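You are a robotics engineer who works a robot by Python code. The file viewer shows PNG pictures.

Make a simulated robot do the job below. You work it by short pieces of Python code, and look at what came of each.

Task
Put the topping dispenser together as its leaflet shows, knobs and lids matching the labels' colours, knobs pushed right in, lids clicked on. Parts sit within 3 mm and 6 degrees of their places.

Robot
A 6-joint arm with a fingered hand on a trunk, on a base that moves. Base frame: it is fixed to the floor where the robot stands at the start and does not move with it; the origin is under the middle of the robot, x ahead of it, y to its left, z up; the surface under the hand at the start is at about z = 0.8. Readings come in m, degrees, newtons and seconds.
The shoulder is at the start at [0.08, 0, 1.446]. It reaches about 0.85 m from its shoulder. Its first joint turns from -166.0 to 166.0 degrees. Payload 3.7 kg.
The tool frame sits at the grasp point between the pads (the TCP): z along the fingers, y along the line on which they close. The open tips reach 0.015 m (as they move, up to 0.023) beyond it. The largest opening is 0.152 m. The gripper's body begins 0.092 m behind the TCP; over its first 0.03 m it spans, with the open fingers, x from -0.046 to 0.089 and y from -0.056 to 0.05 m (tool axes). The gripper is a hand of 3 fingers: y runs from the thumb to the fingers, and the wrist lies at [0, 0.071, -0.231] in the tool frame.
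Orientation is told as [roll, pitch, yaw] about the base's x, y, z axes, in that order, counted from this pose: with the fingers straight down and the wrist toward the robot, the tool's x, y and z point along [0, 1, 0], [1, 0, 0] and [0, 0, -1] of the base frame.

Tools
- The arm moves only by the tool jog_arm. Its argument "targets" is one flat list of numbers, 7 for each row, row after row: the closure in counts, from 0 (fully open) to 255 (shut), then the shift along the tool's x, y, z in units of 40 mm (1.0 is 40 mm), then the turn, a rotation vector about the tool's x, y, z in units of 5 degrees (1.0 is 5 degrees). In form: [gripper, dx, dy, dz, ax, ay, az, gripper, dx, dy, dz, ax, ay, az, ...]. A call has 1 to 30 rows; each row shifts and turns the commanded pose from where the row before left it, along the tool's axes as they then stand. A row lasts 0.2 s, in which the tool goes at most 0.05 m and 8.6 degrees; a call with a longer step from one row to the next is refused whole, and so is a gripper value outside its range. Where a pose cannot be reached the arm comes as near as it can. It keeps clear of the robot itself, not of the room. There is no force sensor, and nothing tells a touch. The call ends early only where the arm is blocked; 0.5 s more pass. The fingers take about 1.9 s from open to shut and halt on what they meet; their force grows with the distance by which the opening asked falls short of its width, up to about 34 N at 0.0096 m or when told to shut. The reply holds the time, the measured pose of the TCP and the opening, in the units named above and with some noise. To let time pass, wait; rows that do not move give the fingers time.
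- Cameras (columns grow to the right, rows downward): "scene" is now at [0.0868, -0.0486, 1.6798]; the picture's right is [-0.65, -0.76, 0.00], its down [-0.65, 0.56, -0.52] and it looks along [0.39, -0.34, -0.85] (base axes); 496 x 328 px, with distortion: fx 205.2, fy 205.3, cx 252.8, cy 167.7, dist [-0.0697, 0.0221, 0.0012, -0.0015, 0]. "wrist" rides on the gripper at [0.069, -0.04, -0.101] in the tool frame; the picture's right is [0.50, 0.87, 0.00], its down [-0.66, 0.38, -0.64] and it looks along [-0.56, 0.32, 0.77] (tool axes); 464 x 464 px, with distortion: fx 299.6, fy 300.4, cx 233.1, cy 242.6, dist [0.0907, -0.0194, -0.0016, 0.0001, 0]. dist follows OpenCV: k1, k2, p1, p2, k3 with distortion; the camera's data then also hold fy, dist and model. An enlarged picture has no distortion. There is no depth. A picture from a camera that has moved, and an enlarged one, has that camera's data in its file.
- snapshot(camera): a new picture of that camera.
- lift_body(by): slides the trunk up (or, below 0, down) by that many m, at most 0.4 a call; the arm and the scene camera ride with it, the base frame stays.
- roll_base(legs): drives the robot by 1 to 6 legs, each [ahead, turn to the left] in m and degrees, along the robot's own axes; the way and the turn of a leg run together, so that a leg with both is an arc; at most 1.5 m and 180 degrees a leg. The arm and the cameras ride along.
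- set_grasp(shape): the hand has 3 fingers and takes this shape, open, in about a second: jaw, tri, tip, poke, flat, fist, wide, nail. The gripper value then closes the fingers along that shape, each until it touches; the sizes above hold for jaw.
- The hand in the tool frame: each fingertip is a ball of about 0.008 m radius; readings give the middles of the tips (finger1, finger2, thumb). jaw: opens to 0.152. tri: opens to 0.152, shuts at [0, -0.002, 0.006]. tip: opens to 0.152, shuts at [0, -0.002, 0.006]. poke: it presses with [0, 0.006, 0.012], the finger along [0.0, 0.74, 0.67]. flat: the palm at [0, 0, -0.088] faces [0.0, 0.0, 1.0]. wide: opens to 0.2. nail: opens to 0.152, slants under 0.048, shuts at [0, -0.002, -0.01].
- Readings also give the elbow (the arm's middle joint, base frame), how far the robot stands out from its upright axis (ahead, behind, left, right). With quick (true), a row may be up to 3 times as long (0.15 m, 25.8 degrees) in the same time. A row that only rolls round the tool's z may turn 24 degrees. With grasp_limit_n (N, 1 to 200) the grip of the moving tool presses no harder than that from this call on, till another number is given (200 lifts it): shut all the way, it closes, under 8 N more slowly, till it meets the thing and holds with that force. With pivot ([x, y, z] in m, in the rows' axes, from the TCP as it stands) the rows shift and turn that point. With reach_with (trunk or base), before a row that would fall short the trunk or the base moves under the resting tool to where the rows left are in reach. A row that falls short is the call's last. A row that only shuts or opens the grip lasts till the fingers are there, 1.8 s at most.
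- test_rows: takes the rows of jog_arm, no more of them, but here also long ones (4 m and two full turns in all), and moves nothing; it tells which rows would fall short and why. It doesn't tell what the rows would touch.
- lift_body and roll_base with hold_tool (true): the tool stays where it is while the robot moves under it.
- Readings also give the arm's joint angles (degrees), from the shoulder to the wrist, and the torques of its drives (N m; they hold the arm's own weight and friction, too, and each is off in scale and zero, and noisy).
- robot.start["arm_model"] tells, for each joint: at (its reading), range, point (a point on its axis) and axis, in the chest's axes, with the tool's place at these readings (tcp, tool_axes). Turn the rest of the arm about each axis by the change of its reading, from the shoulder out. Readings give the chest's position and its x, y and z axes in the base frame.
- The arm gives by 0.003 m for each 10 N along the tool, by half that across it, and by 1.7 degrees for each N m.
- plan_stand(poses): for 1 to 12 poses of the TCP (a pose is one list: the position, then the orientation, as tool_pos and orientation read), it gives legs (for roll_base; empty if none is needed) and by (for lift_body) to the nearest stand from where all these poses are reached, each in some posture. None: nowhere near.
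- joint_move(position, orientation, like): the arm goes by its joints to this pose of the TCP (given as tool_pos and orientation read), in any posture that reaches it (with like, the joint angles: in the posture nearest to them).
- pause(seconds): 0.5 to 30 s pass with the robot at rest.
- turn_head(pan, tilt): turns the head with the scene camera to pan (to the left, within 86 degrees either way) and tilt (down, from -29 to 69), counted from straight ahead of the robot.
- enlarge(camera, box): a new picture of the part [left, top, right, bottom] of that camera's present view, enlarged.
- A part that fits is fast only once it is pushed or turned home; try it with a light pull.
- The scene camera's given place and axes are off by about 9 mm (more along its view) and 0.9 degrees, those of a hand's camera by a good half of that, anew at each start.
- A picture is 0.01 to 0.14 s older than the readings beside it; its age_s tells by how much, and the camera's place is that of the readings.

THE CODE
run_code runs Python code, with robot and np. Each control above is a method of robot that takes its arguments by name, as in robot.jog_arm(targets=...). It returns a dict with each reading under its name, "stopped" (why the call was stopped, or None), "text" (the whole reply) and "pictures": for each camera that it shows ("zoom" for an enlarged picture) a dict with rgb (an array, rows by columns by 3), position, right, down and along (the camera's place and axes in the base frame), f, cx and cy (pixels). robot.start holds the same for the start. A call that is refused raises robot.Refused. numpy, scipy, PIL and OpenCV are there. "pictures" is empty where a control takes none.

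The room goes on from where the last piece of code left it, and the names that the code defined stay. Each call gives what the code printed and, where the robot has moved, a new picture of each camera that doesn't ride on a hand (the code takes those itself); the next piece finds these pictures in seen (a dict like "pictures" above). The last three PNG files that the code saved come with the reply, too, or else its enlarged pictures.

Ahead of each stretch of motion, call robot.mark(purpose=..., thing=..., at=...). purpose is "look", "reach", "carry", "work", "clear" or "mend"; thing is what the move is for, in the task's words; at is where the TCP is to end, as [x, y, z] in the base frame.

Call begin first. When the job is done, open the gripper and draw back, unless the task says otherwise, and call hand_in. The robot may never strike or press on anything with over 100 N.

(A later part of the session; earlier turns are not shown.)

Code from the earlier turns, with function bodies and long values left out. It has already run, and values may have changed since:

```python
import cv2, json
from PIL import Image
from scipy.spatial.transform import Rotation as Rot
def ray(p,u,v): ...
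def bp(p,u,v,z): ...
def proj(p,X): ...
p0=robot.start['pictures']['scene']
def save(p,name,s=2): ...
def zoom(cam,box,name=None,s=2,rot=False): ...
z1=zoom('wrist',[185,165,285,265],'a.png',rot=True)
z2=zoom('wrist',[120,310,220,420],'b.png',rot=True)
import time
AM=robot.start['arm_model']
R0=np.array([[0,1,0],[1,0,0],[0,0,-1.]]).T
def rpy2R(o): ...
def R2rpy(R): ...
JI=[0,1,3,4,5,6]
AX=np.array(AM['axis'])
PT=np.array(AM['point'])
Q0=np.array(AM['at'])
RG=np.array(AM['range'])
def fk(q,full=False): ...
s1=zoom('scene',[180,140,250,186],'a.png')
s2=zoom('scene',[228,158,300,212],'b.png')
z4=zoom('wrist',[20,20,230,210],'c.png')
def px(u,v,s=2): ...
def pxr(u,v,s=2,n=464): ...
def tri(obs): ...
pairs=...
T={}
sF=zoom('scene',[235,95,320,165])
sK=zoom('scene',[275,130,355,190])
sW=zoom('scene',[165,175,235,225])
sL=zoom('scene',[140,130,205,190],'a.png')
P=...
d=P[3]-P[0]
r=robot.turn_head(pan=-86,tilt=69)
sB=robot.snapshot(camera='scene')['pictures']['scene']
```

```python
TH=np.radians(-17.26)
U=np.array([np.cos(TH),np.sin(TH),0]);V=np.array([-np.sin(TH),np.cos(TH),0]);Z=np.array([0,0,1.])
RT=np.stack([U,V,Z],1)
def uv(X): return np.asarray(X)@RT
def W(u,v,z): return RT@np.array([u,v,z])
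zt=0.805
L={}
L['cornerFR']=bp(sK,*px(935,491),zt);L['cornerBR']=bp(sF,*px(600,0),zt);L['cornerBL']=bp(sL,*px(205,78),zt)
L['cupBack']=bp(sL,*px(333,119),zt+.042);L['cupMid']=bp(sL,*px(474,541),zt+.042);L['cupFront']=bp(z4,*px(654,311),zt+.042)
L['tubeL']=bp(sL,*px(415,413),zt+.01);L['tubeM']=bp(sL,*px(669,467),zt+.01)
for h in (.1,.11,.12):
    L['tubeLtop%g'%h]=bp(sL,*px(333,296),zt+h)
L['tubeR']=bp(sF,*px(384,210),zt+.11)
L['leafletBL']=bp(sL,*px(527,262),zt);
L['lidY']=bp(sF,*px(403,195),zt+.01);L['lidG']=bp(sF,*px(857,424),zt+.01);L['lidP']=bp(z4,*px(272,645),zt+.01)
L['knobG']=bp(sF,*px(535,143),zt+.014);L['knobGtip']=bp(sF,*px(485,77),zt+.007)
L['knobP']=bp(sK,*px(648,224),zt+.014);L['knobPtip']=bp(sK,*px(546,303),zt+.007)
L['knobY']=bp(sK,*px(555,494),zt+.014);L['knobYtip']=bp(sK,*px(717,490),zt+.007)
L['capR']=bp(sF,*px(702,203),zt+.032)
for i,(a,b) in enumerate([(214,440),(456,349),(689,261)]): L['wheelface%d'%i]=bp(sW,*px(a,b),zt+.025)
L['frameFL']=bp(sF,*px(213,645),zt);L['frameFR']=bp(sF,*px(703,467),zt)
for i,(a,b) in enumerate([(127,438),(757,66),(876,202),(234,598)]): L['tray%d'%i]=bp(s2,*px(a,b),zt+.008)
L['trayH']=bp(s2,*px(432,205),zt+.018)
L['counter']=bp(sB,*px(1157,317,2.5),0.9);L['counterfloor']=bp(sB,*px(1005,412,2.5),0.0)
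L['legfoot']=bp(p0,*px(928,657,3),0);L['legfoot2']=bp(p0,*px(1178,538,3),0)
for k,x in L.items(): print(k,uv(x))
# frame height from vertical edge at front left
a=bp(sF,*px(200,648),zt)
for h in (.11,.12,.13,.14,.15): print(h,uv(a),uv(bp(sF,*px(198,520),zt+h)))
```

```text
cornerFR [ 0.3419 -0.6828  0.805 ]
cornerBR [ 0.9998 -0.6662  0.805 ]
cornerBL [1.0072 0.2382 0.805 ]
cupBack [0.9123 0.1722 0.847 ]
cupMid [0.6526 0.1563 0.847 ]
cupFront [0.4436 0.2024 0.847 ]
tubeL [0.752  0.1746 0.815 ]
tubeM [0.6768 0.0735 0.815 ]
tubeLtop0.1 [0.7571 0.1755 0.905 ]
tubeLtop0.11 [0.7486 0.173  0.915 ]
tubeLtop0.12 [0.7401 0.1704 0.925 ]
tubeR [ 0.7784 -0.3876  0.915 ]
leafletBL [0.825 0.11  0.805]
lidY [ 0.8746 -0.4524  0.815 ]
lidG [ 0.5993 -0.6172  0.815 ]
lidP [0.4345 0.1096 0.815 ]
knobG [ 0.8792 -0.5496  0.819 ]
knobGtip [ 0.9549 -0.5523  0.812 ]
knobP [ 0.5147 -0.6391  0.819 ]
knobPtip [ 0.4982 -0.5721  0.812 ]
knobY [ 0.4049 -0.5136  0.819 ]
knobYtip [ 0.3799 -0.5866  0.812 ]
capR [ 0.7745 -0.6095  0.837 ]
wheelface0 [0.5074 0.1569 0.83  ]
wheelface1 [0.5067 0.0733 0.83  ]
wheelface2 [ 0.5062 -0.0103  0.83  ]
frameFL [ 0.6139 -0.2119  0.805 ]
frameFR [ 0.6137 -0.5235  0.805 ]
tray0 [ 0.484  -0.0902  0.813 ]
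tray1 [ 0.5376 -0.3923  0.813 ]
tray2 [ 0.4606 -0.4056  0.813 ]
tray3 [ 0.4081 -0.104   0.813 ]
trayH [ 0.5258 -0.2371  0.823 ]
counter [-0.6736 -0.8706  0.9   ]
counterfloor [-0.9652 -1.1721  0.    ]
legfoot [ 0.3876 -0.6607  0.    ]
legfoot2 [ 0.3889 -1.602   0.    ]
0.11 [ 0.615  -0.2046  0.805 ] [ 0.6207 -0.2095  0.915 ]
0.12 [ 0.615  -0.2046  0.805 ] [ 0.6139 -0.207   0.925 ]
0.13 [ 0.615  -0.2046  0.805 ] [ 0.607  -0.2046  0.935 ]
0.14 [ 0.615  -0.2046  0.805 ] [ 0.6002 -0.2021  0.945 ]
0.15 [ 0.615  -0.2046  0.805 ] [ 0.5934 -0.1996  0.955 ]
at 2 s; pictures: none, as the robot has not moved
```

```python
LIB=r'''
from scipy.ndimage import gaussian_filter1d
def Rof(psi,tu=0.,tv=0.):
    """table-frame orientation. psi: direction of tool y; (tu,tv): lean of the fingers toward +u / +v, degrees"""
    return RT@Rot.from_rotvec(np.radians([tv,-tu,0])).as_matrix()@Rot.from_euler('z',psi,degrees=True).as_matrix()@R0
def par_of(p,R,psi_hint=0):
    Rt=RT.T@R; z=Rt[:,2]
    ax=np.cross([0,0,-1],z); s=np.linalg.norm(ax); ang=np.arctan2(s,-z[2])
    rv=ax/s*ang if s>1e-9 else np.zeros(3)
    Ry=Rot.from_rotvec(-rv).as_matrix()@Rt@R0.T
    psi=np.degrees(np.arctan2(Ry[1,0],Ry[0,0])); psi+=360*np.round((psi_hint-psi)/360)
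    return np.r_[uv(p),psi,-np.degrees(rv[1]),np.degrees(rv[0])]
def pose_of(w): return W(*w[:3]),Rof(*w[3:6])
def rotv(R): return Rot.from_matrix(R).as_rotvec()
def _rm(a,t):
    K=np.array([[0,-a[2],a[1]],[a[2],0,-a[0]],[-a[1],a[0],0]]); return np.eye(3)+np.sin(t)*K+(1-np.cos(t))*K@K
AXN=np.array([a/max(np.linalg.norm(a),1e-9) for a in AX]); TCP0=np.array(AM['tcp']); TA0=np.array(AM['tool_axes']).T
def fk(q,full=False):
    R=np.eye(3);t=np.zeros(3);pts=[];axs=[]
    for i in JI:
        a=AXN[i]
        pts.append(R@PT[i]+t);axs.append(R@a)
        Ri=_rm(a,np.radians(q[i]-Q0[i]))
        t=R@(PT[i]-Ri@PT[i])+t; R=R@Ri
    p=R@TCP0+t; Rt=R@TA0
    return (p,Rt,np.array(pts),np.array(axs)) if full else (p,Rt)
def ik(p,R,q,chest,it=40,lim=True):
    cp,cR=chest; p=cR.T@(p-cp); R=cR.T@R; q=np.array(q,float)
    for k in range(it):
        pp,RR,pts,axs=fk(q,True)
        e=np.r_[p-pp,0.3*rotv(R@RR.T)]
        if np.linalg.norm(e)<2e-5: break
        J=np.vstack([np.cross(axs,pp-pts).T,0.3*axs.T])
        dq=J.T@np.linalg.solve(J@J.T+1e-5*np.eye(6),e)
        dq*=min(1,0.4/np.abs(dq).max())
        q[JI]+=np.degrees(dq)
        if lim: q=np.clip(q,RG[:,0],RG[:,1])
    return q,np.linalg.norm(e)
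def margin(q): return np.minimum(q-RG[:,0],RG[:,1]-q)[JI]
def chest_of(ub,vb,hd,z): return W(ub,vb,z),Rot.from_euler('z',hd+np.degrees(TH),degrees=True).as_matrix()
def ik_any(w,chest):
    p,R=pose_of(w); out=[]
    d=chest[1].T@(p-chest[0]); j1=-np.degrees(np.arctan2(d[1],d[0]-.08))
    for j5,j6,j7 in [(0,-70,0),(40,-70,100),(-40,-70,-100),(-40,-70,100),(40,-70,-100),(0,-30,160),(0,-30,-160),(0,30,0),(0,30,150),(0,30,-150),(120,-40,0),(-120,-40,0),(100,40,0),(-100,40,0)]:
        q,e=ik(p,R,[j1,30,0,50,j5,j6,j7],chest)
        if e<2e-4 and not any(np.abs(q-o).max()<2 for o in out): out.append(q)
    return out
class S: pass
LOG=[]
def upd(r):
    S.r=r; S.q=np.array(r['joint angles'],float); S.chest=(np.array(r['chest position'],float),np.array(r['chest axes'],float).T)
    S.p=np.array(r['tool_pos'],float); S.R=rpy2R(r['orientation']); S.tips=np.array(r['fingertips'])
    LOG.append(dict(r={k:v for k,v in r.items() if k not in('pictures','text')},w=S.w.copy() if hasattr(S,'w') else None))
def path(wps,vmax=0.04,wmax=7.5,blend=1.0,w0=None,g0=None,gmax=26):
    """wps: rows of (u,v,z,psi,tu,tv,grip[,vmax]); returns sampled states, corners rounded, eased at the ends"""
    cur=np.r_[S.w if w0 is None else w0,S.g if g0 is None else g0]; ts=[0.];P=[cur]
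    for w in wps:
        vm=w[7] if len(w)>7 else vmax
        w=np.array(w[:7],float); a=P[-1]
        ang=np.hypot(abs(w[3]-a[3]),np.hypot(w[4]-a[4],w[5]-a[5]))
        ang=max(ang,np.degrees(np.linalg.norm(rotv(Rof(*a[3:6]).T@Rof(*(a[3:6]+(w[3:6]-a[3:6])*.01)))))*100)
        T=max(np.linalg.norm(w[:3]-a[:3])/vm,ang/wmax,abs(w[6]-a[6])/gmax,0.3)
        ts.append(ts[-1]+T);P.append(w)
    P=np.array(P); pad=2*blend; n=int(np.ceil(ts[-1]+2*pad*0.8)); 
    dt=0.05; tt=np.arange(-4*blend-1,ts[-1]+4*blend+1,dt)
    X=np.stack([np.interp(tt,ts,P[:,k]) for k in range(7)],1)
    if blend>0:
        k=np.ones(int(2*blend/dt)|1);k/=k.sum()
        X=np.stack([np.convolve(np.pad(X[:,j],len(k)//2,'edge'),k,'valid') for j in range(7)],1)
    T=ts[-1]+2*blend; n=int(np.ceil(T-1e-6)); s=np.linspace(-blend,ts[-1]+blend,n+1)
    Y=np.stack([np.interp(s,tt,X[:,k]) for k in range(7)],1); Y[0]=P[0];Y[-1]=P[-1]
    return Y
def rows_of(Y):
    rows=[]
    for a,b in zip(Y[:-1],Y[1:]):
        pa,Ra=pose_of(a);pb,Rb=pose_of(b)
        rows.append(np.r_[np.clip(b[6],0,255),Ra.T@(pb-pa)/0.04,np.degrees(rotv(Ra.T@Rb))/5])
    return np.array(rows)
def sim(Y,chest=None,q=None,verbose=True):
    chest=chest or S.chest; q=S.q if q is None else q; Q=[];E=[];EL=[]
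    for y in Y:
        q,e=ik(*pose_of(y),q,chest);Q.append(q);E.append(e);EL.append(uv(chest[0]+chest[1]@fk(q,True)[2][2]))
    Q=np.array(Q);E=np.array(E);EL=np.array(EL)
    if verbose:
        print('rows',len(Y)-1,'ikerr %.4f'%E.max(),'margins',np.array([margin(q) for q in Q[1:]]).min(0).round(0),'maxstep',np.abs(np.diff(Q,axis=0)).max(0)[JI].round(0),'elbow minz %.2f'%EL[:,2].min(),'qend',Q[-1][JI].round(0))
    return Q,E
def run(Y,**kw):
    rows=rows_of(Y); n=len(rows); k=int(np.ceil(n/30)); idx=np.linspace(0,n,k+1).round().astype(int)
    for a,b in zip(idx[:-1],idx[1:]):
        r=robot.jog_arm(targets=[float(x) for x in rows[a:b].ravel()],**kw)
        S.w=Y[b][:6].copy();S.g=Y[b][6];upd(r)
        if r['stopped'] or 'short' in r['text']:
            print('STOPPED',r['text']);return r
    return r
def status():
    m=par_of(S.p,S.R,S.w[3]); print('cmd',S.w,'meas-cmd mm/deg',np.r_[(m-S.w)[:3]*1000,(m-S.w)[3:]].round(1),'width',S.r['gripper_width'],'q',S.q[JI],'\ntips',S.tips.tolist(),'chest',uv(S.chest[0]),'tq',S.r['joint torques'],'out',S.r['stands out'])
def go(wps,purpose,thing,dry=False,kw={},**k):
    Y=path(wps,**k);Q,E=sim(Y)
    if dry: return Y
    assert E[1:].max()<2e-3,'ik'
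    robot.mark(purpose=purpose,thing=thing,at=[float(x) for x in W(*Y[-1][:3])])
    r=run(Y,**kw);status();return r
def snap(name=None,rot=True,s=2):
    p=robot.snapshot(camera='wrist')['pictures']['wrist']; p['S']=(S.p.copy(),S.R.copy(),S.w.copy(),S.tips.copy())
    if name: save(p['rgb'][::-1,::-1] if rot else p['rgb'],name,s)
    return p
'''
exec(LIB)
S.w=par_of(np.array(robot.start['tool_pos']),rpy2R(robot.start['orientation']));S.g=0;upd(r)
print(S.w)
Y=go([[0.47,0.17,0.935,-15,0,0,30],[0.36,0.05,1.0,-125,0,0,100]],'look','x',dry=True)
Q,E=sim(Y);print(Q[:,JI].round(0))
print(robot.test_rows(targets=[float(x) for x in rows_of(Y).ravel()])['text'])
```

```text
[ 0.4977  0.2024  0.9225 17.26   -0.      0.    ]
rows 21 ikerr 0.0960 margins [140.  62.  17. 119.   0.  39.] maxstep [2. 4. 9. 5. 2. 8.] elbow minz 1.10 qend [  24.   -4.  130.   36. -102.  133.]
rows 21 ikerr 0.0960 margins [140.  62.  17. 119.   0.  39.] maxstep [2. 4. 9. 5. 2. 8.] elbow minz 1.10 qend [  24.   -4.  130.   36. -102.  133.]
[[  -5.   50.   25.    4. -115.    5.]
 [  -5.   48.   29.    5. -115.    7.]
 [  -4.   44.   38.    8. -115.   13.]
 [  -2.   40.   47.   13. -115.   21.]
 [  -0.   37.   55.   18. -115.   29.]
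 [   1.   34.   61.   23. -115.   38.]
 [   3.   31.   67.   28. -115.   46.]
 [   5.   28.   73.   32. -115.   55.]
 [   7.   25.   79.   36. -115.   63.]
 [   8.   22.   84.   39. -115.   70.]
 [  10.   20.   89.   42. -115.   77.]
 [  11.   17.   94.   43. -115.   84.]
 [  13.   15.   99.   44. -115.   90.]
 [  15.   12.  103.   45. -115.   96.]
 [  16.   10.  108.   45. -115.  102.]
 [  18.    7.  112.   44. -114.  108.]
 [  19.    5.  116.   43. -111.  113.]
 [  21.    3.  120.   42. -109.  118.]
 [  22.    0.  123.   40. -107.  123.]
 [  23.   -2.  127.   38. -104.  128.]
 [  24.   -3.  129.   36. -103.  132.]
 [  24.   -4.  130.   36. -102.  133.]]
would fall short: row 2, 3, 4, 5, 6, 7, 8, 9, 10, 11, 12, 13, 15 (row 2: joint 5 at its end (1 is at the shoulder); short by 0.009 m and 6.0 degrees; another posture of the arm reaches the last pose; with reach_with the robot looks for a place from which the rows are in reach)
fingertips at the last pose, as now bent (base frame): [[0.371, -0.144, 0.994], [0.282, -0.028, 0.994], [0.426, -0.009, 0.994]]
at 2 s; pictures: scene
```

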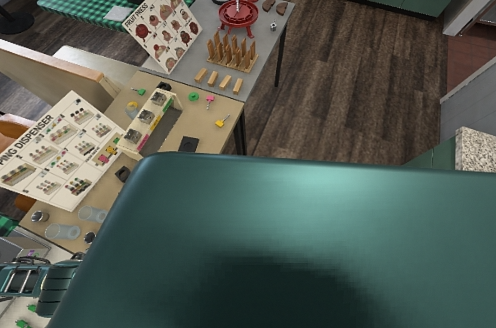

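```python
# closed-form IK
L1=np.hypot(0.3413,0.035);L2=np.hypot(0.2618,0.035)
_p0,_R0,_pts0,_ax0=fk(np.zeros(7),True)
WR_T=_R0.T@(_pts0[4]-_p0)
def Ry(t): return _rm(np.array([0,-1.,0]),t)
def Rz_(t): return _rm(np.array([0,0,-1.]),t)
def ik_cf(p,R,chest):
    cp,cR=chest; p=cR.T@(p-cp); R=cR.T@R
    w=p+R@WR_T-np.array([0.0799,0,0]); out=[]
    D=np.linalg.norm(w); c=(D*D-L1*L1-L2*L2)/(2*L1*L2)
    if abs(c)>1: return out
    a1=np.arctan2(.035,.3413);a2=np.arctan2(.035,.2618)
    for sg in (1,-1):
      j1=np.arctan2(-sg*w[1],sg*w[0]); rr=sg*np.hypot(w[0],w[1])
      for se in (1,-1):
        b=se*np.arccos(c); j4=b+a1+a2
        j2=np.arctan2(rr,-w[2])-np.arctan2(L2*np.sin(b),L1+L2*np.cos(b))-a1
        M=(Rz_(j1)@Ry(j2+j4)).T@R@_R0.T
        e=Rot.from_matrix(M).as_euler('ZYZ')
        for j5,j6,j7 in [(-e[0],-e[1],-e[2]),(-e[0]+np.pi,e[1],-e[2]+np.pi)]:
            q=(np.degrees([j1,j2,0,j4,j5,j6,j7])+180)%360-180
            if margin(q).min()>=0: out.append(q)
    return out
import warnings;warnings.filterwarnings('ignore')
print(ik_cf(S.p,rpy2R([0,-1,0]),S.chest),S.q)
ch=chest_of(-0.08,0,0,0)
for tu in (0,15):
  print('tilt',tu)
  for h in (0.65,0.55,0.45,0.35,0.25):
    for d in (0.2,0.3,0.4,0.5,0.6,0.65,0.7):
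        s=''.join('#' if ik_cf(*pose_of([d,0,-h,ps,tu,0]),ch) else '.' for ps in range(0,181,5))
        print('h',h,'d',d,s)
```

```text
[] [  -4.9   50.1    0.    25.2    3.4 -115.2    5.2]
tilt 0
h 0.65 d 0.2 .........###########################.
h 0.65 d 0.3 ..##################################.
h 0.65 d 0.4 .............#######################.
h 0.65 d 0.5 ...............................#####.
h 0.65 d 0.6 .....................................
h 0.65 d 0.65 .....................................
h 0.65 d 0.7 .....................................
h 0.55 d 0.2 .................###################.
h 0.55 d 0.3 ................###################..
h 0.55 d 0.4 .............######################..
h 0.55 d 0.5 .................##################..
h 0.55 d 0.6 .....................................
h 0.55 d 0.65 .....................................
h 0.55 d 0.7 .....................................
h 0.45 d 0.2 .......................############..
h 0.45 d 0.3 .....................##############..
h 0.45 d 0.4 ...................################..
h 0.45 d 0.5 .....#.......######################..
h 0.45 d 0.6 .........................##########..
h 0.45 d 0.65 .....................................
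h 0.45 d 0.7 .....................................
h 0.35 d 0.2 .....................................
h 0.35 d 0.3 ...............................###...
h 0.35 d 0.4 .........................#########...
h 0.35 d 0.5 ....................###############..
h 0.35 d 0.6 ....................###############..
h 0.35 d 0.65 .............................######..
h 0.35 d 0.7 .....................................
h 0.25 d 0.2 .....................................
h 0.25 d 0.3 .....................................
h 0.25 d 0.4 .....................................
h 0.25 d 0.5 .........................#########...
h 0.25 d 0.6 ..................#################..
h 0.25 d 0.65 ...........................########..
h 0.25 d 0.7 .....................................
tilt 15
h 0.65 d 0.2 ####################################.
h 0.65 d 0.3 ####################################.
h 0.65 d 0.4 ####################################.
h 0.65 d 0.5 ......................##############.
h 0.65 d 0.6 .....................................
h 0.65 d 0.65 .....................................
h 0.65 d 0.7 .....................................
h 0.55 d 0.2 .............#######################.
h 0.55 d 0.3 ............########################.
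h 0.55 d 0.4 .........###########################.
h 0.55 d 0.5 ####################################.
h 0.55 d 0.6 ..........................##########.
h 0.55 d 0.65 .....................................
h 0.55 d 0.7 .....................................
h 0.45 d 0.2 ....................################.
h 0.45 d 0.3 ..................#################..
h 0.45 d 0.4 ................###################..
h 0.45 d 0.5 .............######################..
h 0.45 d 0.6 ...............####################..
h 0.45 d 0.65 .........................###########.
h 0.45 d 0.7 .....................................
h 0.35 d 0.2 .....................................
h 0.35 d 0.3 ........................##...........
h 0.35 d 0.4 .....................##############..
h 0.35 d 0.5 ..................#################..
h 0.35 d 0.6 ........###########################..
h 0.35 d 0.65 ...................################..
h 0.35 d 0.7 ............................########.
h 0.25 d 0.2 .....................................
h 0.25 d 0.3 .....................................
h 0.25 d 0.4 .............................#####...
h 0.25 d 0.5 ......................############...
h 0.25 d 0.6 ....#...........###################..
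h 0.25 d 0.65 ................###################..
h 0.25 d 0.7 .........................##########..
at 2 s; pictures: none, as the robot has not moved
```

```python
LIB2=r'''
def best_q(w,chest=None,near=None,lobe=None):
    c=ik_cf(*pose_of(np.array(w,float)),chest or S.chest)
    c=[q for q in c if abs(q[0])<130 and (lobe is None or np.sign(q[6])==lobe)]
    if not c: return None
    near=S.q if near is None else near
    return min(c,key=lambda q:np.abs(q-near).sum())
def jseg(wa,wb,qa,qb,n=8,chest=None,bump=None):
    """Cartesian waypoints that follow a straight joint-space line (bump: joint offset at mid-way)"""
    chest=chest or S.chest; out=[];hint=wa[3]
    p,R=fk(qa); e0=np.array(wa[:6])-par_of(chest[0]+chest[1]@p,chest[1]@R,hint)
    for i in range(1,n+1):
        s=i/n; q=qa+(qb-qa)*s
        if bump is not None: q=q+np.array(bump)*np.sin(np.pi*s)
        p,R=fk(q); w=par_of(chest[0]+chest[1]@p,chest[1]@R,hint);hint=w[3]
        out.append(np.r_[w+e0*(1-s),wa[6]+(wb[6]-wa[6])*s])
    return out
def handpts(y):
    p,R=pose_of(y); r=0.084-0.076*y[6]/255
    P=[[.866*r,.5*r,.014],[-.866*r,.5*r,.014],[0,-r,.014],[.069,-.04,-.101],[0,.071,-.231]]
    return uv(p+np.array(P)@R.T)
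'''
exec(LIB2)
wb=np.array([0.49,0.04,1.05,-130,15,0,100.]);qb=best_q(wb,lobe=1);print(qb,[q for q in ik_cf(*pose_of(wb),S.chest)])
qa=S.q.copy();qa[5]=-115
wps=jseg(np.r_[S.w,0],wb,qa,qb,10)
Y=path(wps);Q,E=sim(Y)
for y in Y[::2]: 
    h=handpts(y);print(y.round(2),'min z %.3f max u %.3f max v %.3f'%(h[:,2].min(),h[:,0].max(),h[:,1].max()))
print(robot.test_rows(targets=[float(x) for x in rows_of(Y).ravel()])['text'])
```

```text
[ 24.0408   9.5367   0.     121.4277  34.0327 -90.6146 132.0897] [array([ 24.0408,   9.5367,   0.    , 121.4277,  34.0327, -90.6146, 132.0897])]
rows 23 ikerr 0.0005 margins [140.  75.  25. 130.   0.  40.] maxstep [2. 2. 5. 2. 1. 7.] elbow minz 1.12 qend [ 24.  10. 121.  34. -91. 132.]
[ 0.5   0.2   0.92 17.26 -0.    0.    0.  ] min z 0.908 max u 0.565 max v 0.284
[ 0.51  0.19  0.92 10.81  3.6  -1.25  4.6 ] min z 0.903 max u 0.568 max v 0.270
[ 0.54  0.17  0.92 -2.39 10.01 -4.1  13.79] min z 0.894 max u 0.585 max v 0.249
[  0.56   0.15   0.93 -16.21  14.61  -7.52  22.94] min z 0.891 max u 0.618 max v 0.238
[  0.57   0.12   0.93 -30.49  17.37 -10.99  32.05] min z 0.895 max u 0.639 max v 0.222
[  0.58   0.1    0.94 -45.12  18.45 -13.95  41.17] min z 0.903 max u 0.647 max v 0.200
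[  0.57   0.08   0.96 -59.96  18.17 -15.88  50.39] min z 0.916 max u 0.644 max v 0.175
[  0.57   0.06   0.97 -74.87  16.99 -16.33  59.8 ] min z 0.934 max u 0.630 max v 0.146
[  0.55   0.05   0.98 -89.66  15.51 -14.96  69.49] min z 0.956 max u 0.608 max v 0.114
[   0.53    0.04    1.   -103.93   14.37  -11.67   79.41] min z 0.979 max u 0.584 max v 0.094
[   0.51    0.04    1.02 -117.39   14.14   -6.55   89.58] min z 0.997 max u 0.566 max v 0.086
[   0.49    0.04    1.05 -128.4    14.88   -0.86   98.66] min z 1.019 max u 0.543 max v 0.082
every row is in reach
fingertips at the last pose, as now bent (base frame): [[0.485, -0.192, 1.052], [0.41, -0.071, 1.023], [0.551, -0.062, 1.059]]
at 2 s; pictures: scene
```

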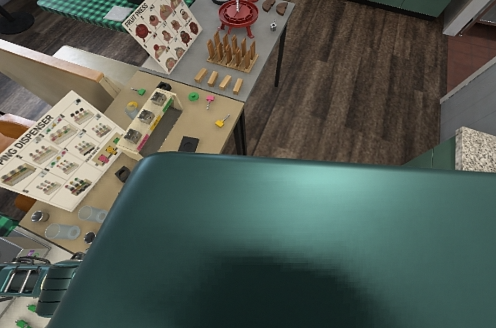

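```python
LIB3=r'''
def mosaic(cam='wrist',n=3,box=None):
    base=robot.snapshot(camera=cam)['pictures'][cam]; H,Wd=base['rgb'].shape[:2]
    l,t,r_,b=box or (0,0,Wd,H); tiles=[]
    sx=(r_-l)/n; sy=(b-t)/n; ov=0.04 if n>1 else 0
    for i in range(n):
        for j in range(n):
            x0=min(max(l+i*sx-ov*sx,0),Wd-sx*(1+2*ov));y0=min(max(t+j*sy-ov*sy,0),H-sy*(1+2*ov))
            tiles.append(robot.enlarge(camera=cam,box=[int(x0),int(y0),int(x0+sx*(1+2*ov)),int(y0+sy*(1+2*ov))])['pictures']['zoom'])
    f=float(np.median([t_['f'] for t_ in tiles]))
    ex=np.array([[-t_['cx']/t_['f'],-t_['cy']/t_['f'],(t_['rgb'].shape[1]-1-t_['cx'])/t_['f'],(t_['rgb'].shape[0]-1-t_['cy'])/t_['f']] for t_ in tiles])
    cx=-ex[:,0].min()*f;cy=-ex[:,1].min()*f;w=int(ex[:,2].max()*f+cx)+1;h=int(ex[:,3].max()*f+cy)+1
    acc=np.zeros((h,w,3),np.float32);ws=np.zeros((h,w),np.float32)
    for t_ in tiles:
        s=f/t_['f'];M=np.array([[s,0,cx-s*t_['cx']],[0,s,cy-s*t_['cy']]]);hh,ww=t_['rgb'].shape[:2]
        wt=np.minimum.outer(np.minimum(np.arange(hh),np.arange(hh)[::-1]),np.minimum(np.arange(ww),np.arange(ww)[::-1])).astype(np.float32)
        wt=cv2.warpAffine(wt,M,(w,h));acc+=cv2.warpAffine(t_['rgb'].astype(np.float32),M,(w,h),flags=cv2.INTER_CUBIC,borderMode=cv2.BORDER_REPLICATE)*wt[...,None];ws+=wt
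    out={k:np.array(base[k],float) for k in('position','right','down','along')}
    out.update(rgb=np.clip(acc/np.maximum(ws,1e-6)[...,None],0,255).astype(np.uint8),f=f,cx=cx,cy=cy,cam=cam,base=base)
    out['S']=dict(p=S.p.copy(),R=S.R.copy(),w=S.w.copy(),tips=S.tips.copy(),q=S.q.copy(),chest=S.chest)
    return out
def crop(p,x0,y0,x1,y1,name,size=900,pts=None,gamma=1):
    s=size/max(x1-x0,y1-y0);M=np.array([[s,0,-x0*s],[0,s,-y0*s]])
    im=cv2.warpAffine(p['rgb'],M,(int((x1-x0)*s),int((y1-y0)*s)),flags=cv2.INTER_CUBIC)
    if gamma!=1: im=(255*(im/255.)**gamma).astype(np.uint8)
    Image.fromarray(im).save(name); return s
'''
exec(LIB3)
t=time.time();M0=mosaic('wrist',4);print(time.time()-t,M0['rgb'].shape,M0['f'])
wps=jseg(np.r_[S.w,0],wb,qa,qb,10,bump=[0,0,0,22,0,0,0])
Y=path(wps);Q,E=sim(Y)
for y in Y[::2]: 
    h=handpts(y);print(y.round(2),'min z %.3f max u %.3f max v %.3f'%(h[:,2].min(),h[:,0].max(),h[:,1].max()))
print(robot.test_rows(targets=[float(x) for x in rows_of(Y).ravel()])['text'])
save(M0,'a.png',0.6)
```

```text
13.58389139175415 (1688, 1705, 3) 1138.5
rows 25 ikerr 0.0051 margins [140.  75.  26. 130.   0.  40.] maxstep [1. 2. 6. 2. 1. 6.] elbow minz 1.12 qend [ 24.  10. 121.  34. -91. 132.]
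[ 0.5   0.2   0.92 17.26 -0.    0.    0.  ] min z 0.908 max u 0.565 max v 0.284
[ 0.52  0.2   0.93 12.07  5.16 -0.18  3.62] min z 0.910 max u 0.578 max v 0.278
[ 0.57  0.19  0.95  1.31 15.26 -0.86 10.99] min z 0.917 max u 0.612 max v 0.261
[  0.6    0.18   0.98 -10.44  24.05  -2.66  18.49] min z 0.935 max u 0.657 max v 0.255
[  0.63   0.16   1.01 -23.13  31.09  -5.37  26.2 ] min z 0.960 max u 0.688 max v 0.244
[  0.64   0.13   1.04 -36.6   36.11  -8.58  34.2 ] min z 0.989 max u 0.704 max v 0.226
[  0.64   0.11   1.07 -50.73  38.83 -11.84  42.56] min z 1.017 max u 0.704 max v 0.203
[  0.63   0.08   1.08 -65.24  38.98 -14.46  51.41] min z 1.041 max u 0.690 max v 0.175
[  0.61   0.06   1.09 -79.74  36.65 -15.65  60.8 ] min z 1.057 max u 0.665 max v 0.143
[  0.58   0.05   1.09 -93.76  32.24 -14.78  70.63] min z 1.054 max u 0.631 max v 0.111
[   0.55    0.04    1.08 -106.86   26.53  -11.65   80.61] min z 1.042 max u 0.593 max v 0.092
[   0.52    0.04    1.06 -118.84   20.56   -6.52   90.42] min z 1.030 max u 0.560 max v 0.085
[   0.49    0.04    1.05 -128.59   15.72   -0.84   98.78] min z 1.023 max u 0.543 max v 0.082
every row is in reach
fingertips at the last pose, as now bent (base frame): [[0.485, -0.192, 1.052], [0.41, -0.071, 1.023], [0.551, -0.063, 1.058]]
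at 2 s; pictures: scene, a.png
```

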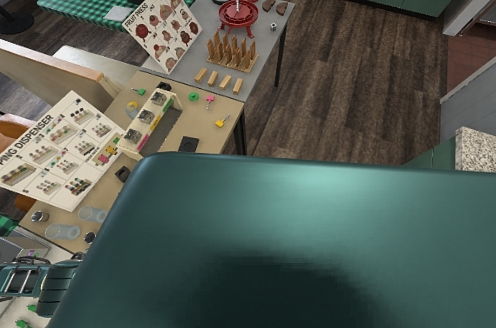

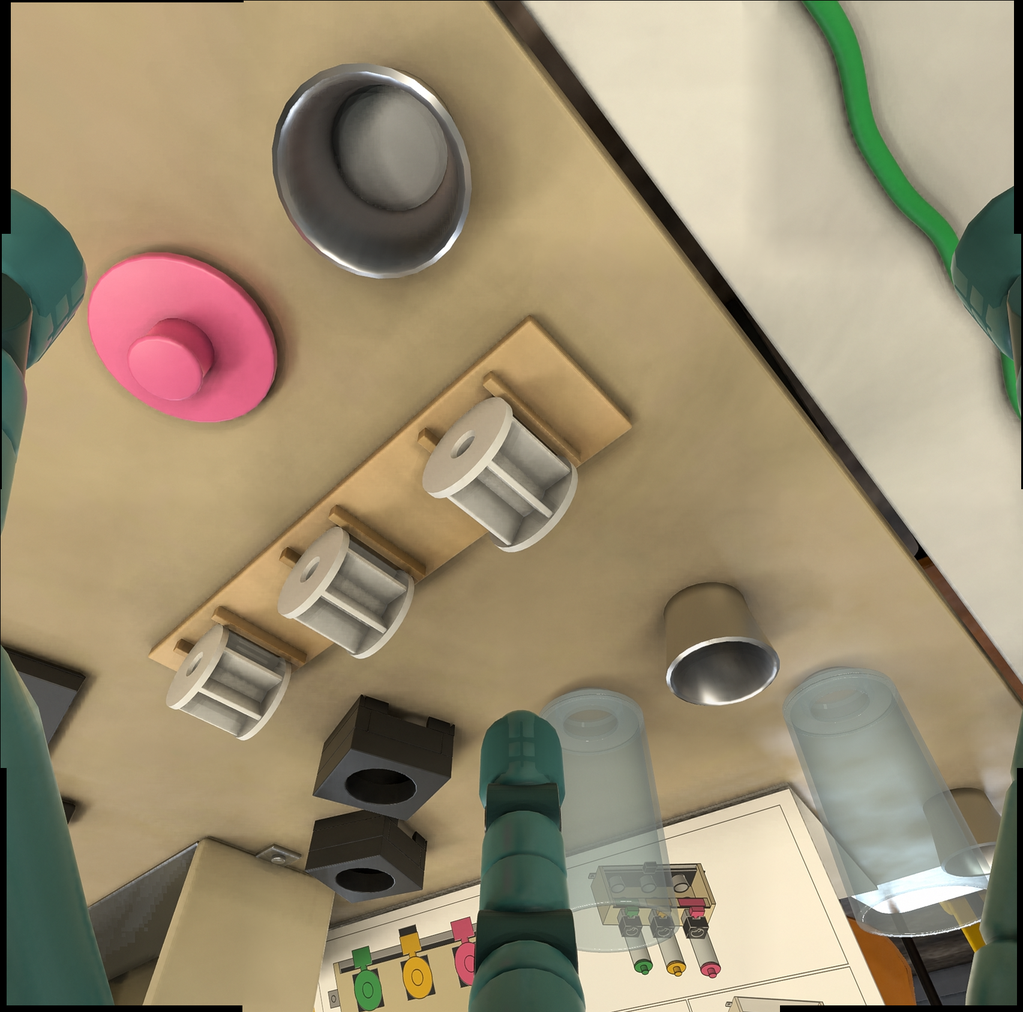

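```python
wps=jseg(np.r_[S.w,0],wb,qa,qb,10,bump=[0,-7,0,24,0,2,0])
Y=path(wps);Q,E=sim(Y)
for y in Y[::3]: 
    h=handpts(y);print(y.round(2),'min z %.3f max u %.3f max v %.3f'%(h[:,2].min(),h[:,0].max(),h[:,1].max()))
t=robot.test_rows(targets=[float(x) for x in rows_of(Y).ravel()])['text'];print(t)
assert 'every row' in t
robot.mark(purpose='reach',thing='first wheel',at=[float(x) for x in W(*wb[:3])])
r=run(Y);print(r['text']);status()
M1=mosaic('wrist',4);save(M1['rgb'][::-1,::-1],'a.png',0.7)
print(M1['position'],S.p+S.R@np.array([.069,-.04,-.101]))
```

```text
rows 25 ikerr 0.0031 margins [140.  75.  26. 130.   0.  40.] maxstep [1. 2. 6. 2. 1. 6.] elbow minz 1.12 qend [ 24.  10. 121.  34. -91. 132.]
[ 0.5   0.2   0.92 17.26 -0.    0.    0.  ] min z 0.908 max u 0.565 max v 0.284
[ 0.54  0.19  0.93  6.72  9.78 -0.63  7.34] min z 0.901 max u 0.588 max v 0.267
[  0.58   0.17   0.95 -10.74  22.62  -3.19  18.65] min z 0.907 max u 0.636 max v 0.249
[  0.6    0.14   0.98 -30.11  31.61  -7.53  30.34] min z 0.933 max u 0.669 max v 0.229
[  0.6    0.1    1.02 -50.95  35.83 -12.26  42.65] min z 0.969 max u 0.670 max v 0.197
[  0.58   0.07   1.04 -72.49  34.99 -15.37  55.93] min z 1.004 max u 0.645 max v 0.156
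[  0.55   0.05   1.05 -93.59  29.78 -14.69  70.31] min z 1.021 max u 0.604 max v 0.110
[   0.52    0.04    1.05 -112.89   22.22   -9.24   85.26] min z 1.019 max u 0.557 max v 0.089
[   0.49    0.04    1.05 -128.6    15.6    -0.83   98.76] min z 1.022 max u 0.541 max v 0.082
every row is in reach
fingertips at the last pose, as now bent (base frame): [[0.485, -0.192, 1.052], [0.41, -0.071, 1.023], [0.551, -0.063, 1.059]]
clock: 6.8
tool_pos: [0.4783, -0.1087, 1.0514]
orientation: [11.6, 9.4, -146.3]
gripper_width: 0.0914
shape: jaw
fingertips: [[0.0465, 0.0273, 0.0059], [-0.0472, 0.0269, 0.0058], [-0.0012, -0.0541, 0.0066]]
joint angles: [24.4, 9.8, 0.0, 121.6, 34.1, -91.3, 132.2]
joint torques: [-0.49, 6.54, 1.61, 6.21, 0.04, 1.21, -0.02]
elbow: [0.1661, -0.0407, 1.1168]
joints allow a turn about the tool's z of: [40.0, -40.0]
trunk travel left (down, up): [-0.806, 0.034]
robot x, y, heading: [0.0013, -0.0052, 0.0]
stands out: [0.545, 0.268, 0.304, 0.304]
chest position: [0.0002, -0.0012, 1.4465]
chest axes: [[1.0, 0.0, 0.0], [0.0, 1.0, 0.0], [0.0, 0.0, 1.0]]
head pan, tilt: [-86.0, 68.8]
cmd [   0.4901    0.0401    1.05   -130.0011   15.0193    0.0147] meas-cmd mm/deg [-1.1 -2.   1.4  0.  -0.1 -0.2] width 0.0914 q [ 24.4   9.8 121.6  34.1 -91.3 132.2] 
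tips [[0.0465, 0.0273, 0.0059], [-0.0472, 0.0269, 0.0058], [-0.0012, -0.0541, 0.0066]] chest [ 0.0005 -0.0011  1.4465] tq [-0.49, 6.54, 1.61, 6.21, 0.04, 1.21, -0.02] out [0.545, 0.268, 0.304, 0.304]
[ 0.5205 -0.1372  1.169 ] [ 0.522  -0.1364  1.1692]
at 7 s; pictures: scene, a.png
```

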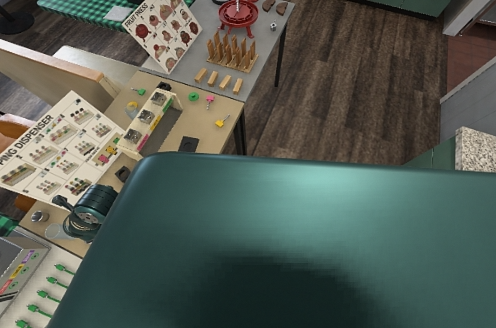

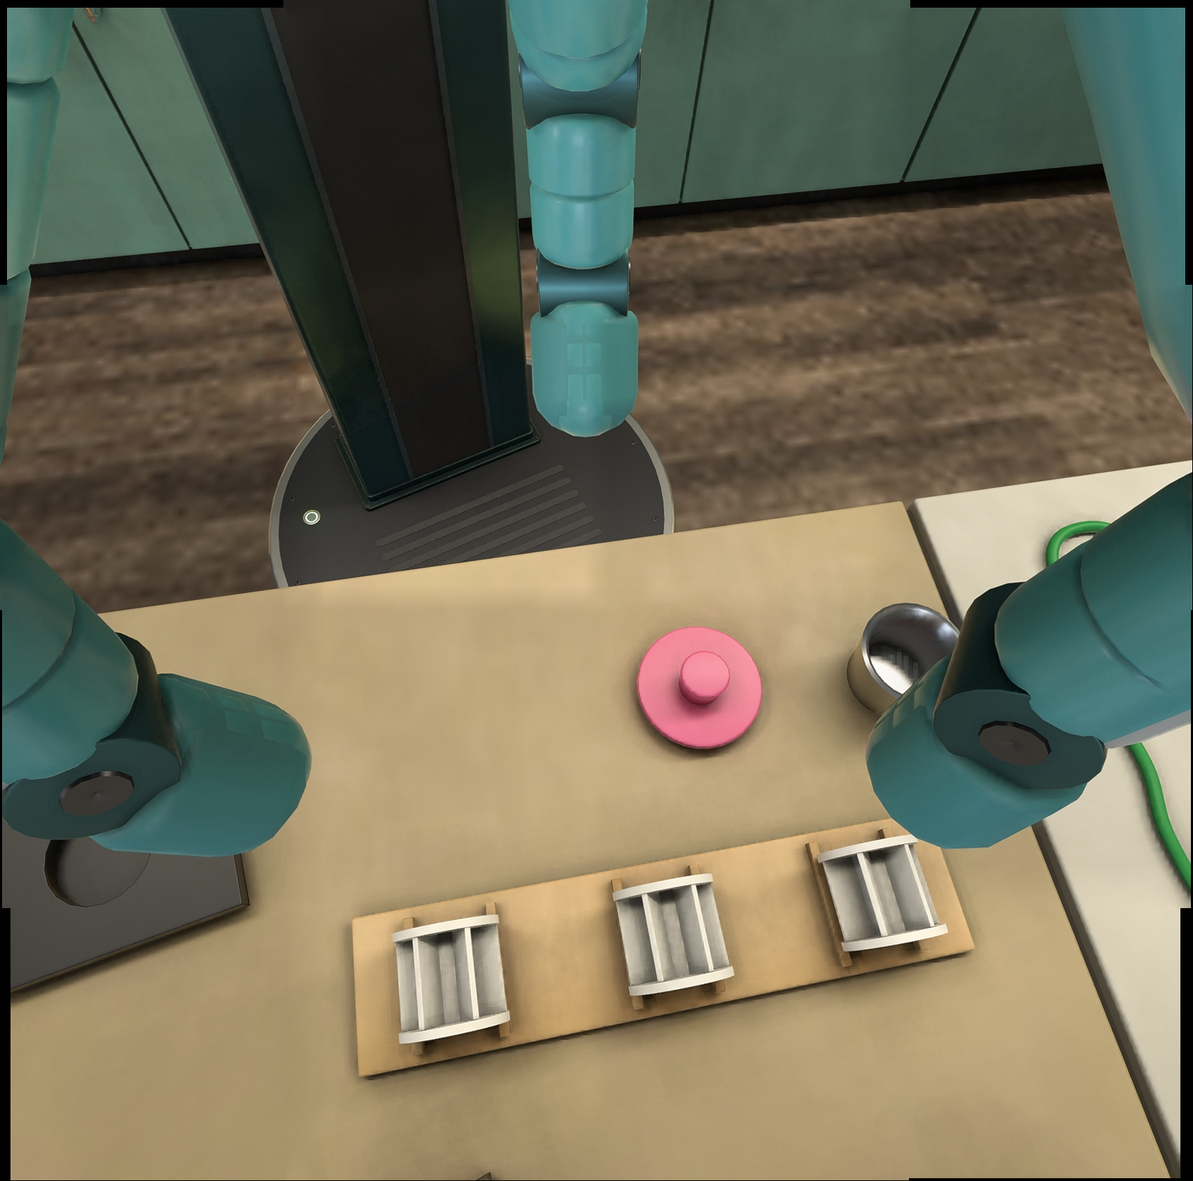

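```python
LIB4=r'''
CAM_T=np.array([.069,-.04,-.101])
def Rc_of(p): return np.stack([p['right'],p['down'],p['along']],1).astype(float)
def orth(M):
    a,_,b=np.linalg.svd(M); return a@b
CAM_R=orth(rpy2R([0,0,0]).T@Rc_of(M0))
CAL=dict(t=np.zeros(3),r=np.zeros(3))
def tool_of(p):
    """tool pose (table frame) behind a wrist picture"""
    R=orth(Rc_of(p))@CAM_R.T; return RT.T@(np.array(p['position'])-R@CAM_T),RT.T@R
def campose(p,cal=None):
    """corrected camera pose in the table frame"""
    cal=cal or CAL
    if p.get('cam')=='wrist':
        t,R=tool_of(p); o=t+R@(CAM_T+cal['t']); Rc=R@CAM_R@Rot.from_rotvec(cal['r']).as_matrix()
    else:
        o=uv(p['position']);Rc=RT.T@orth(Rc_of(p))
    if 'fix' in p:
        d=p['fix']; o=o+d[:3]; Rc=Rot.from_rotvec(d[3:]).as_matrix()@Rc
    return o,Rc
class View:
    def __init__(s,p,X,width,size=900,up=(0,0,1),gamma=1,h=None):
        s.p=p;o,Rc=campose(p);d=np.array(X,float)-o;D=np.linalg.norm(d);d/=D
        r=np.cross(d,up);r/=np.linalg.norm(r);s.Rv=Rc.T@np.stack([r,np.cross(d,r),d],1)
        h=h or size;s.f=size*D/width;s.K=np.array([[s.f,0,(size-1)/2],[0,s.f,(h-1)/2],[0,0,1]])
        Kp=np.array([[p['f'],0,p['cx']],[0,p['f'],p['cy']],[0,0,1]])
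        s.raw=cv2.warpPerspective(p['rgb'],Kp@s.Rv@np.linalg.inv(s.K),(size,h),flags=cv2.INTER_CUBIC|cv2.WARP_INVERSE_MAP)
        s.im=(255*(s.raw/255.)**gamma).astype(np.uint8)
    def b(s,u,v):
        d=s.Rv@np.linalg.solve(s.K,[u,v,1.]);return d/np.linalg.norm(d)
    def ray(s,u,v):
        o,Rc=campose(s.p);return o,Rc@s.b(u,v)
    def on(s,u,v,z=None,n=(0,0,1),X=None):
        o,d=s.ray(u,v);X=np.array([0,0,z]) if X is None else np.array(X);n=np.array(n,float)
        return o+d*((X-o)@n)/(d@n)
    def pr(s,X):
        o,Rc=campose(s.p);c=(np.atleast_2d(X)-o)@Rc@s.Rv@s.K.T;return c[:,:2]/c[:,2:]
    def draw(s,curves,col=(255,0,0),dots=False):
        for c in curves:
            P=s.pr(c)
            if dots or len(P)==1:
                for a in P: cv2.circle(s.im,tuple((a*16).astype(int).tolist()),32,col,-1,cv2.LINE_AA,4)
            else: cv2.polylines(s.im,[(P*16).astype(np.int32)],False,col,1,cv2.LINE_AA,4)
        return s
    def save(s,name): Image.fromarray(s.im).save(name);return s
def tri2(obs):
    A=np.zeros((3,3));b=np.zeros(3);rs=[v.ray(*x) for v,x in obs]
    for o,d in rs: M=np.eye(3)-np.outer(d,d);A+=M;b+=M@o
    X=np.linalg.solve(A,b);return X,np.array([np.linalg.norm(np.cross(X-o,d)) for o,d in rs])*1000
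def circ(c,r,n=(0,0,1),k=48,a0=0,a1=360):
    n=np.array(n,float);n/=np.linalg.norm(n)
    a=np.array([1.,0,0]) if abs(n[2])>.9 else np.cross([0,0,1],n);a=a-n*(a@n);a/=np.linalg.norm(a);b=np.cross(n,a)
    t=np.radians(np.linspace(a0,a1,k+1))[:,None];return np.array(c)+r*(np.cos(t)*a+np.sin(t)*b)
def rect(c,a,b,yaw=0):
    R=Rot.from_euler('z',yaw,degrees=True).as_matrix()
    return np.array(c)+np.array([[a,b,0],[-a,b,0],[-a,-b,0],[a,-b,0],[a,b,0]])/2@R.T
'''
exec(LIB4)
print(CAM_R)
vA=View(M0,[0.52,0.10,0.81],0.24,size=1300,h=800,up=(1,0,1)).save('a.png')
vB=View(M1,[0.52,0.075,0.81],0.27,size=1300,h=800,up=(1,0,0)).save('b.png')
vC=View(M1,[0.0,0.0,0.4],0.9,size=900).save('c.png')
```

```text
[[ 0.5    -0.6619 -0.5584]
 [ 0.866   0.3823  0.3223]
 [ 0.0002 -0.6447  0.7644]]
at 7 s; pictures: a.png, b.png, c.png
```

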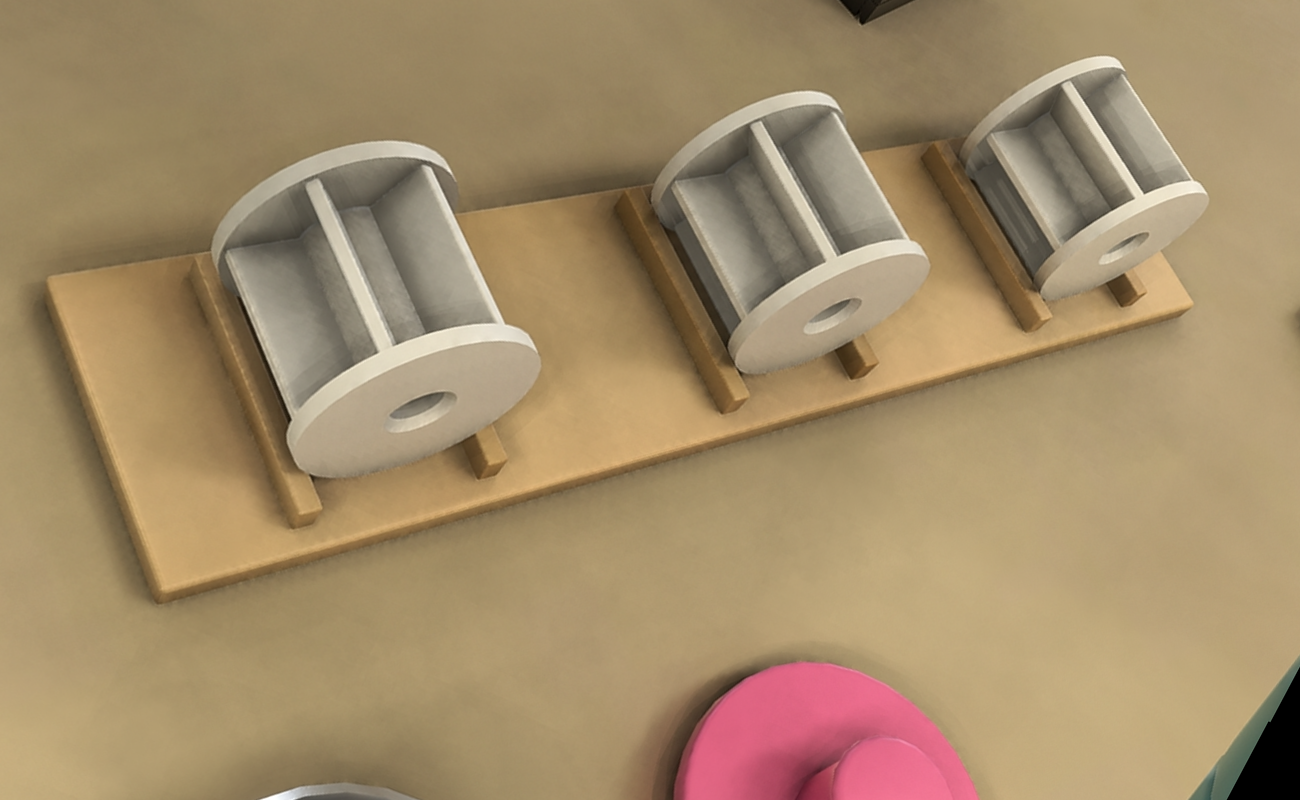

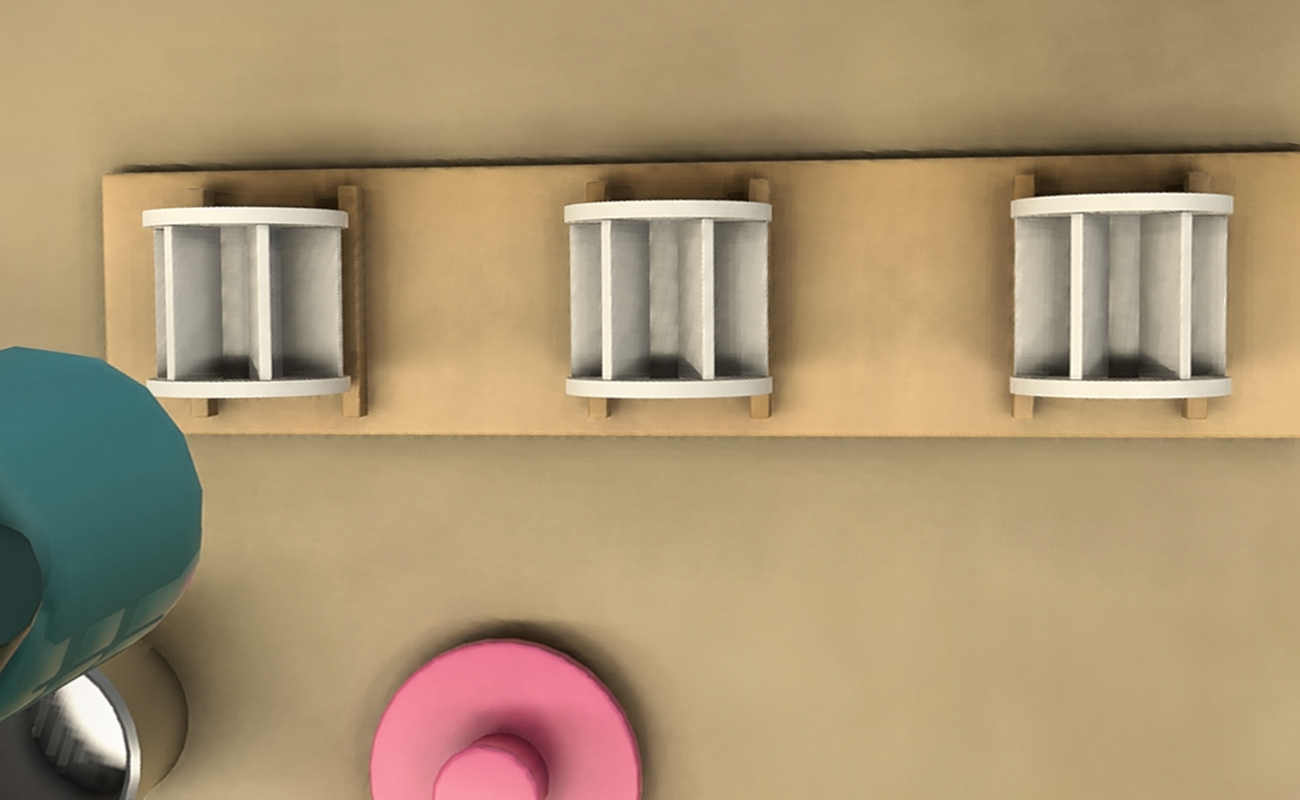

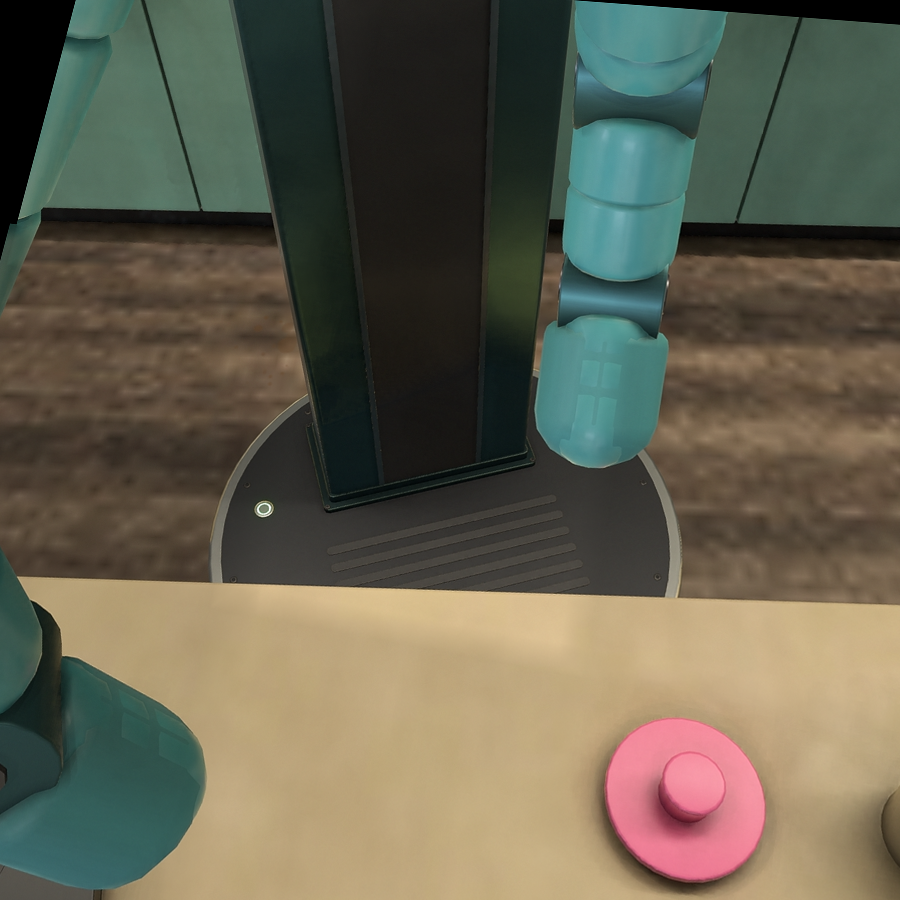

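```python
def TP(p,X):
    t,R=tool_of(p);return t+np.array(X)@R.T
def tview(p,X,width,**k):
    t,R=tool_of(p);return View(p,TP(p,X),width,up=-R[:,2],**k)
def drawtips(v,tips=None,col=(255,255,0)):
    tips=v.p['S']['tips'] if tips is None else tips;o,_=campose(v.p)
    for x in tips:
        c=TP(v.p,x);v.draw([circ(c,.008,c-o),c[None]],col)
    return v
tp=M1['S']['tips']
f1=drawtips(tview(M1,tp[0]+[.008,.004,-.008],0.06)).save('a.png')
f2=drawtips(tview(M1,tp[1]+[-.008,.004,-.018],0.08)).save('b.png')
f3=drawtips(tview(M1,tp[2]+[0,-.009,-.008],0.06)).save('c.png')
for z in (.2,.25,.3,.35):
    print(z,[vC.on(*x,z).round(3) for x in [(327,511),(534,462),(211,560),(683,565)]])
```

```text
0.2 [array([-0.043, -0.15 ,  0.2  ]), array([-0.125,  0.1  ,  0.2  ]), array([ 0.029, -0.277,  0.2  ]), array([0.012, 0.272, 0.2  ])]
0.25 [array([-0.013, -0.141,  0.25 ]), array([-0.091,  0.096,  0.25 ]), array([ 0.055, -0.261,  0.25 ]), array([0.039, 0.259, 0.25 ])]
0.3 [array([ 0.017, -0.132,  0.3  ]), array([-0.057,  0.092,  0.3  ]), array([ 0.082, -0.246,  0.3  ]), array([0.066, 0.246, 0.3  ])]
0.35 [array([ 0.047, -0.123,  0.35 ]), array([-0.023,  0.088,  0.35 ]), array([ 0.108, -0.23 ,  0.35 ]), array([0.093, 0.233, 0.35 ])]
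at 7 s; pictures: a.png, b.png, c.png
```

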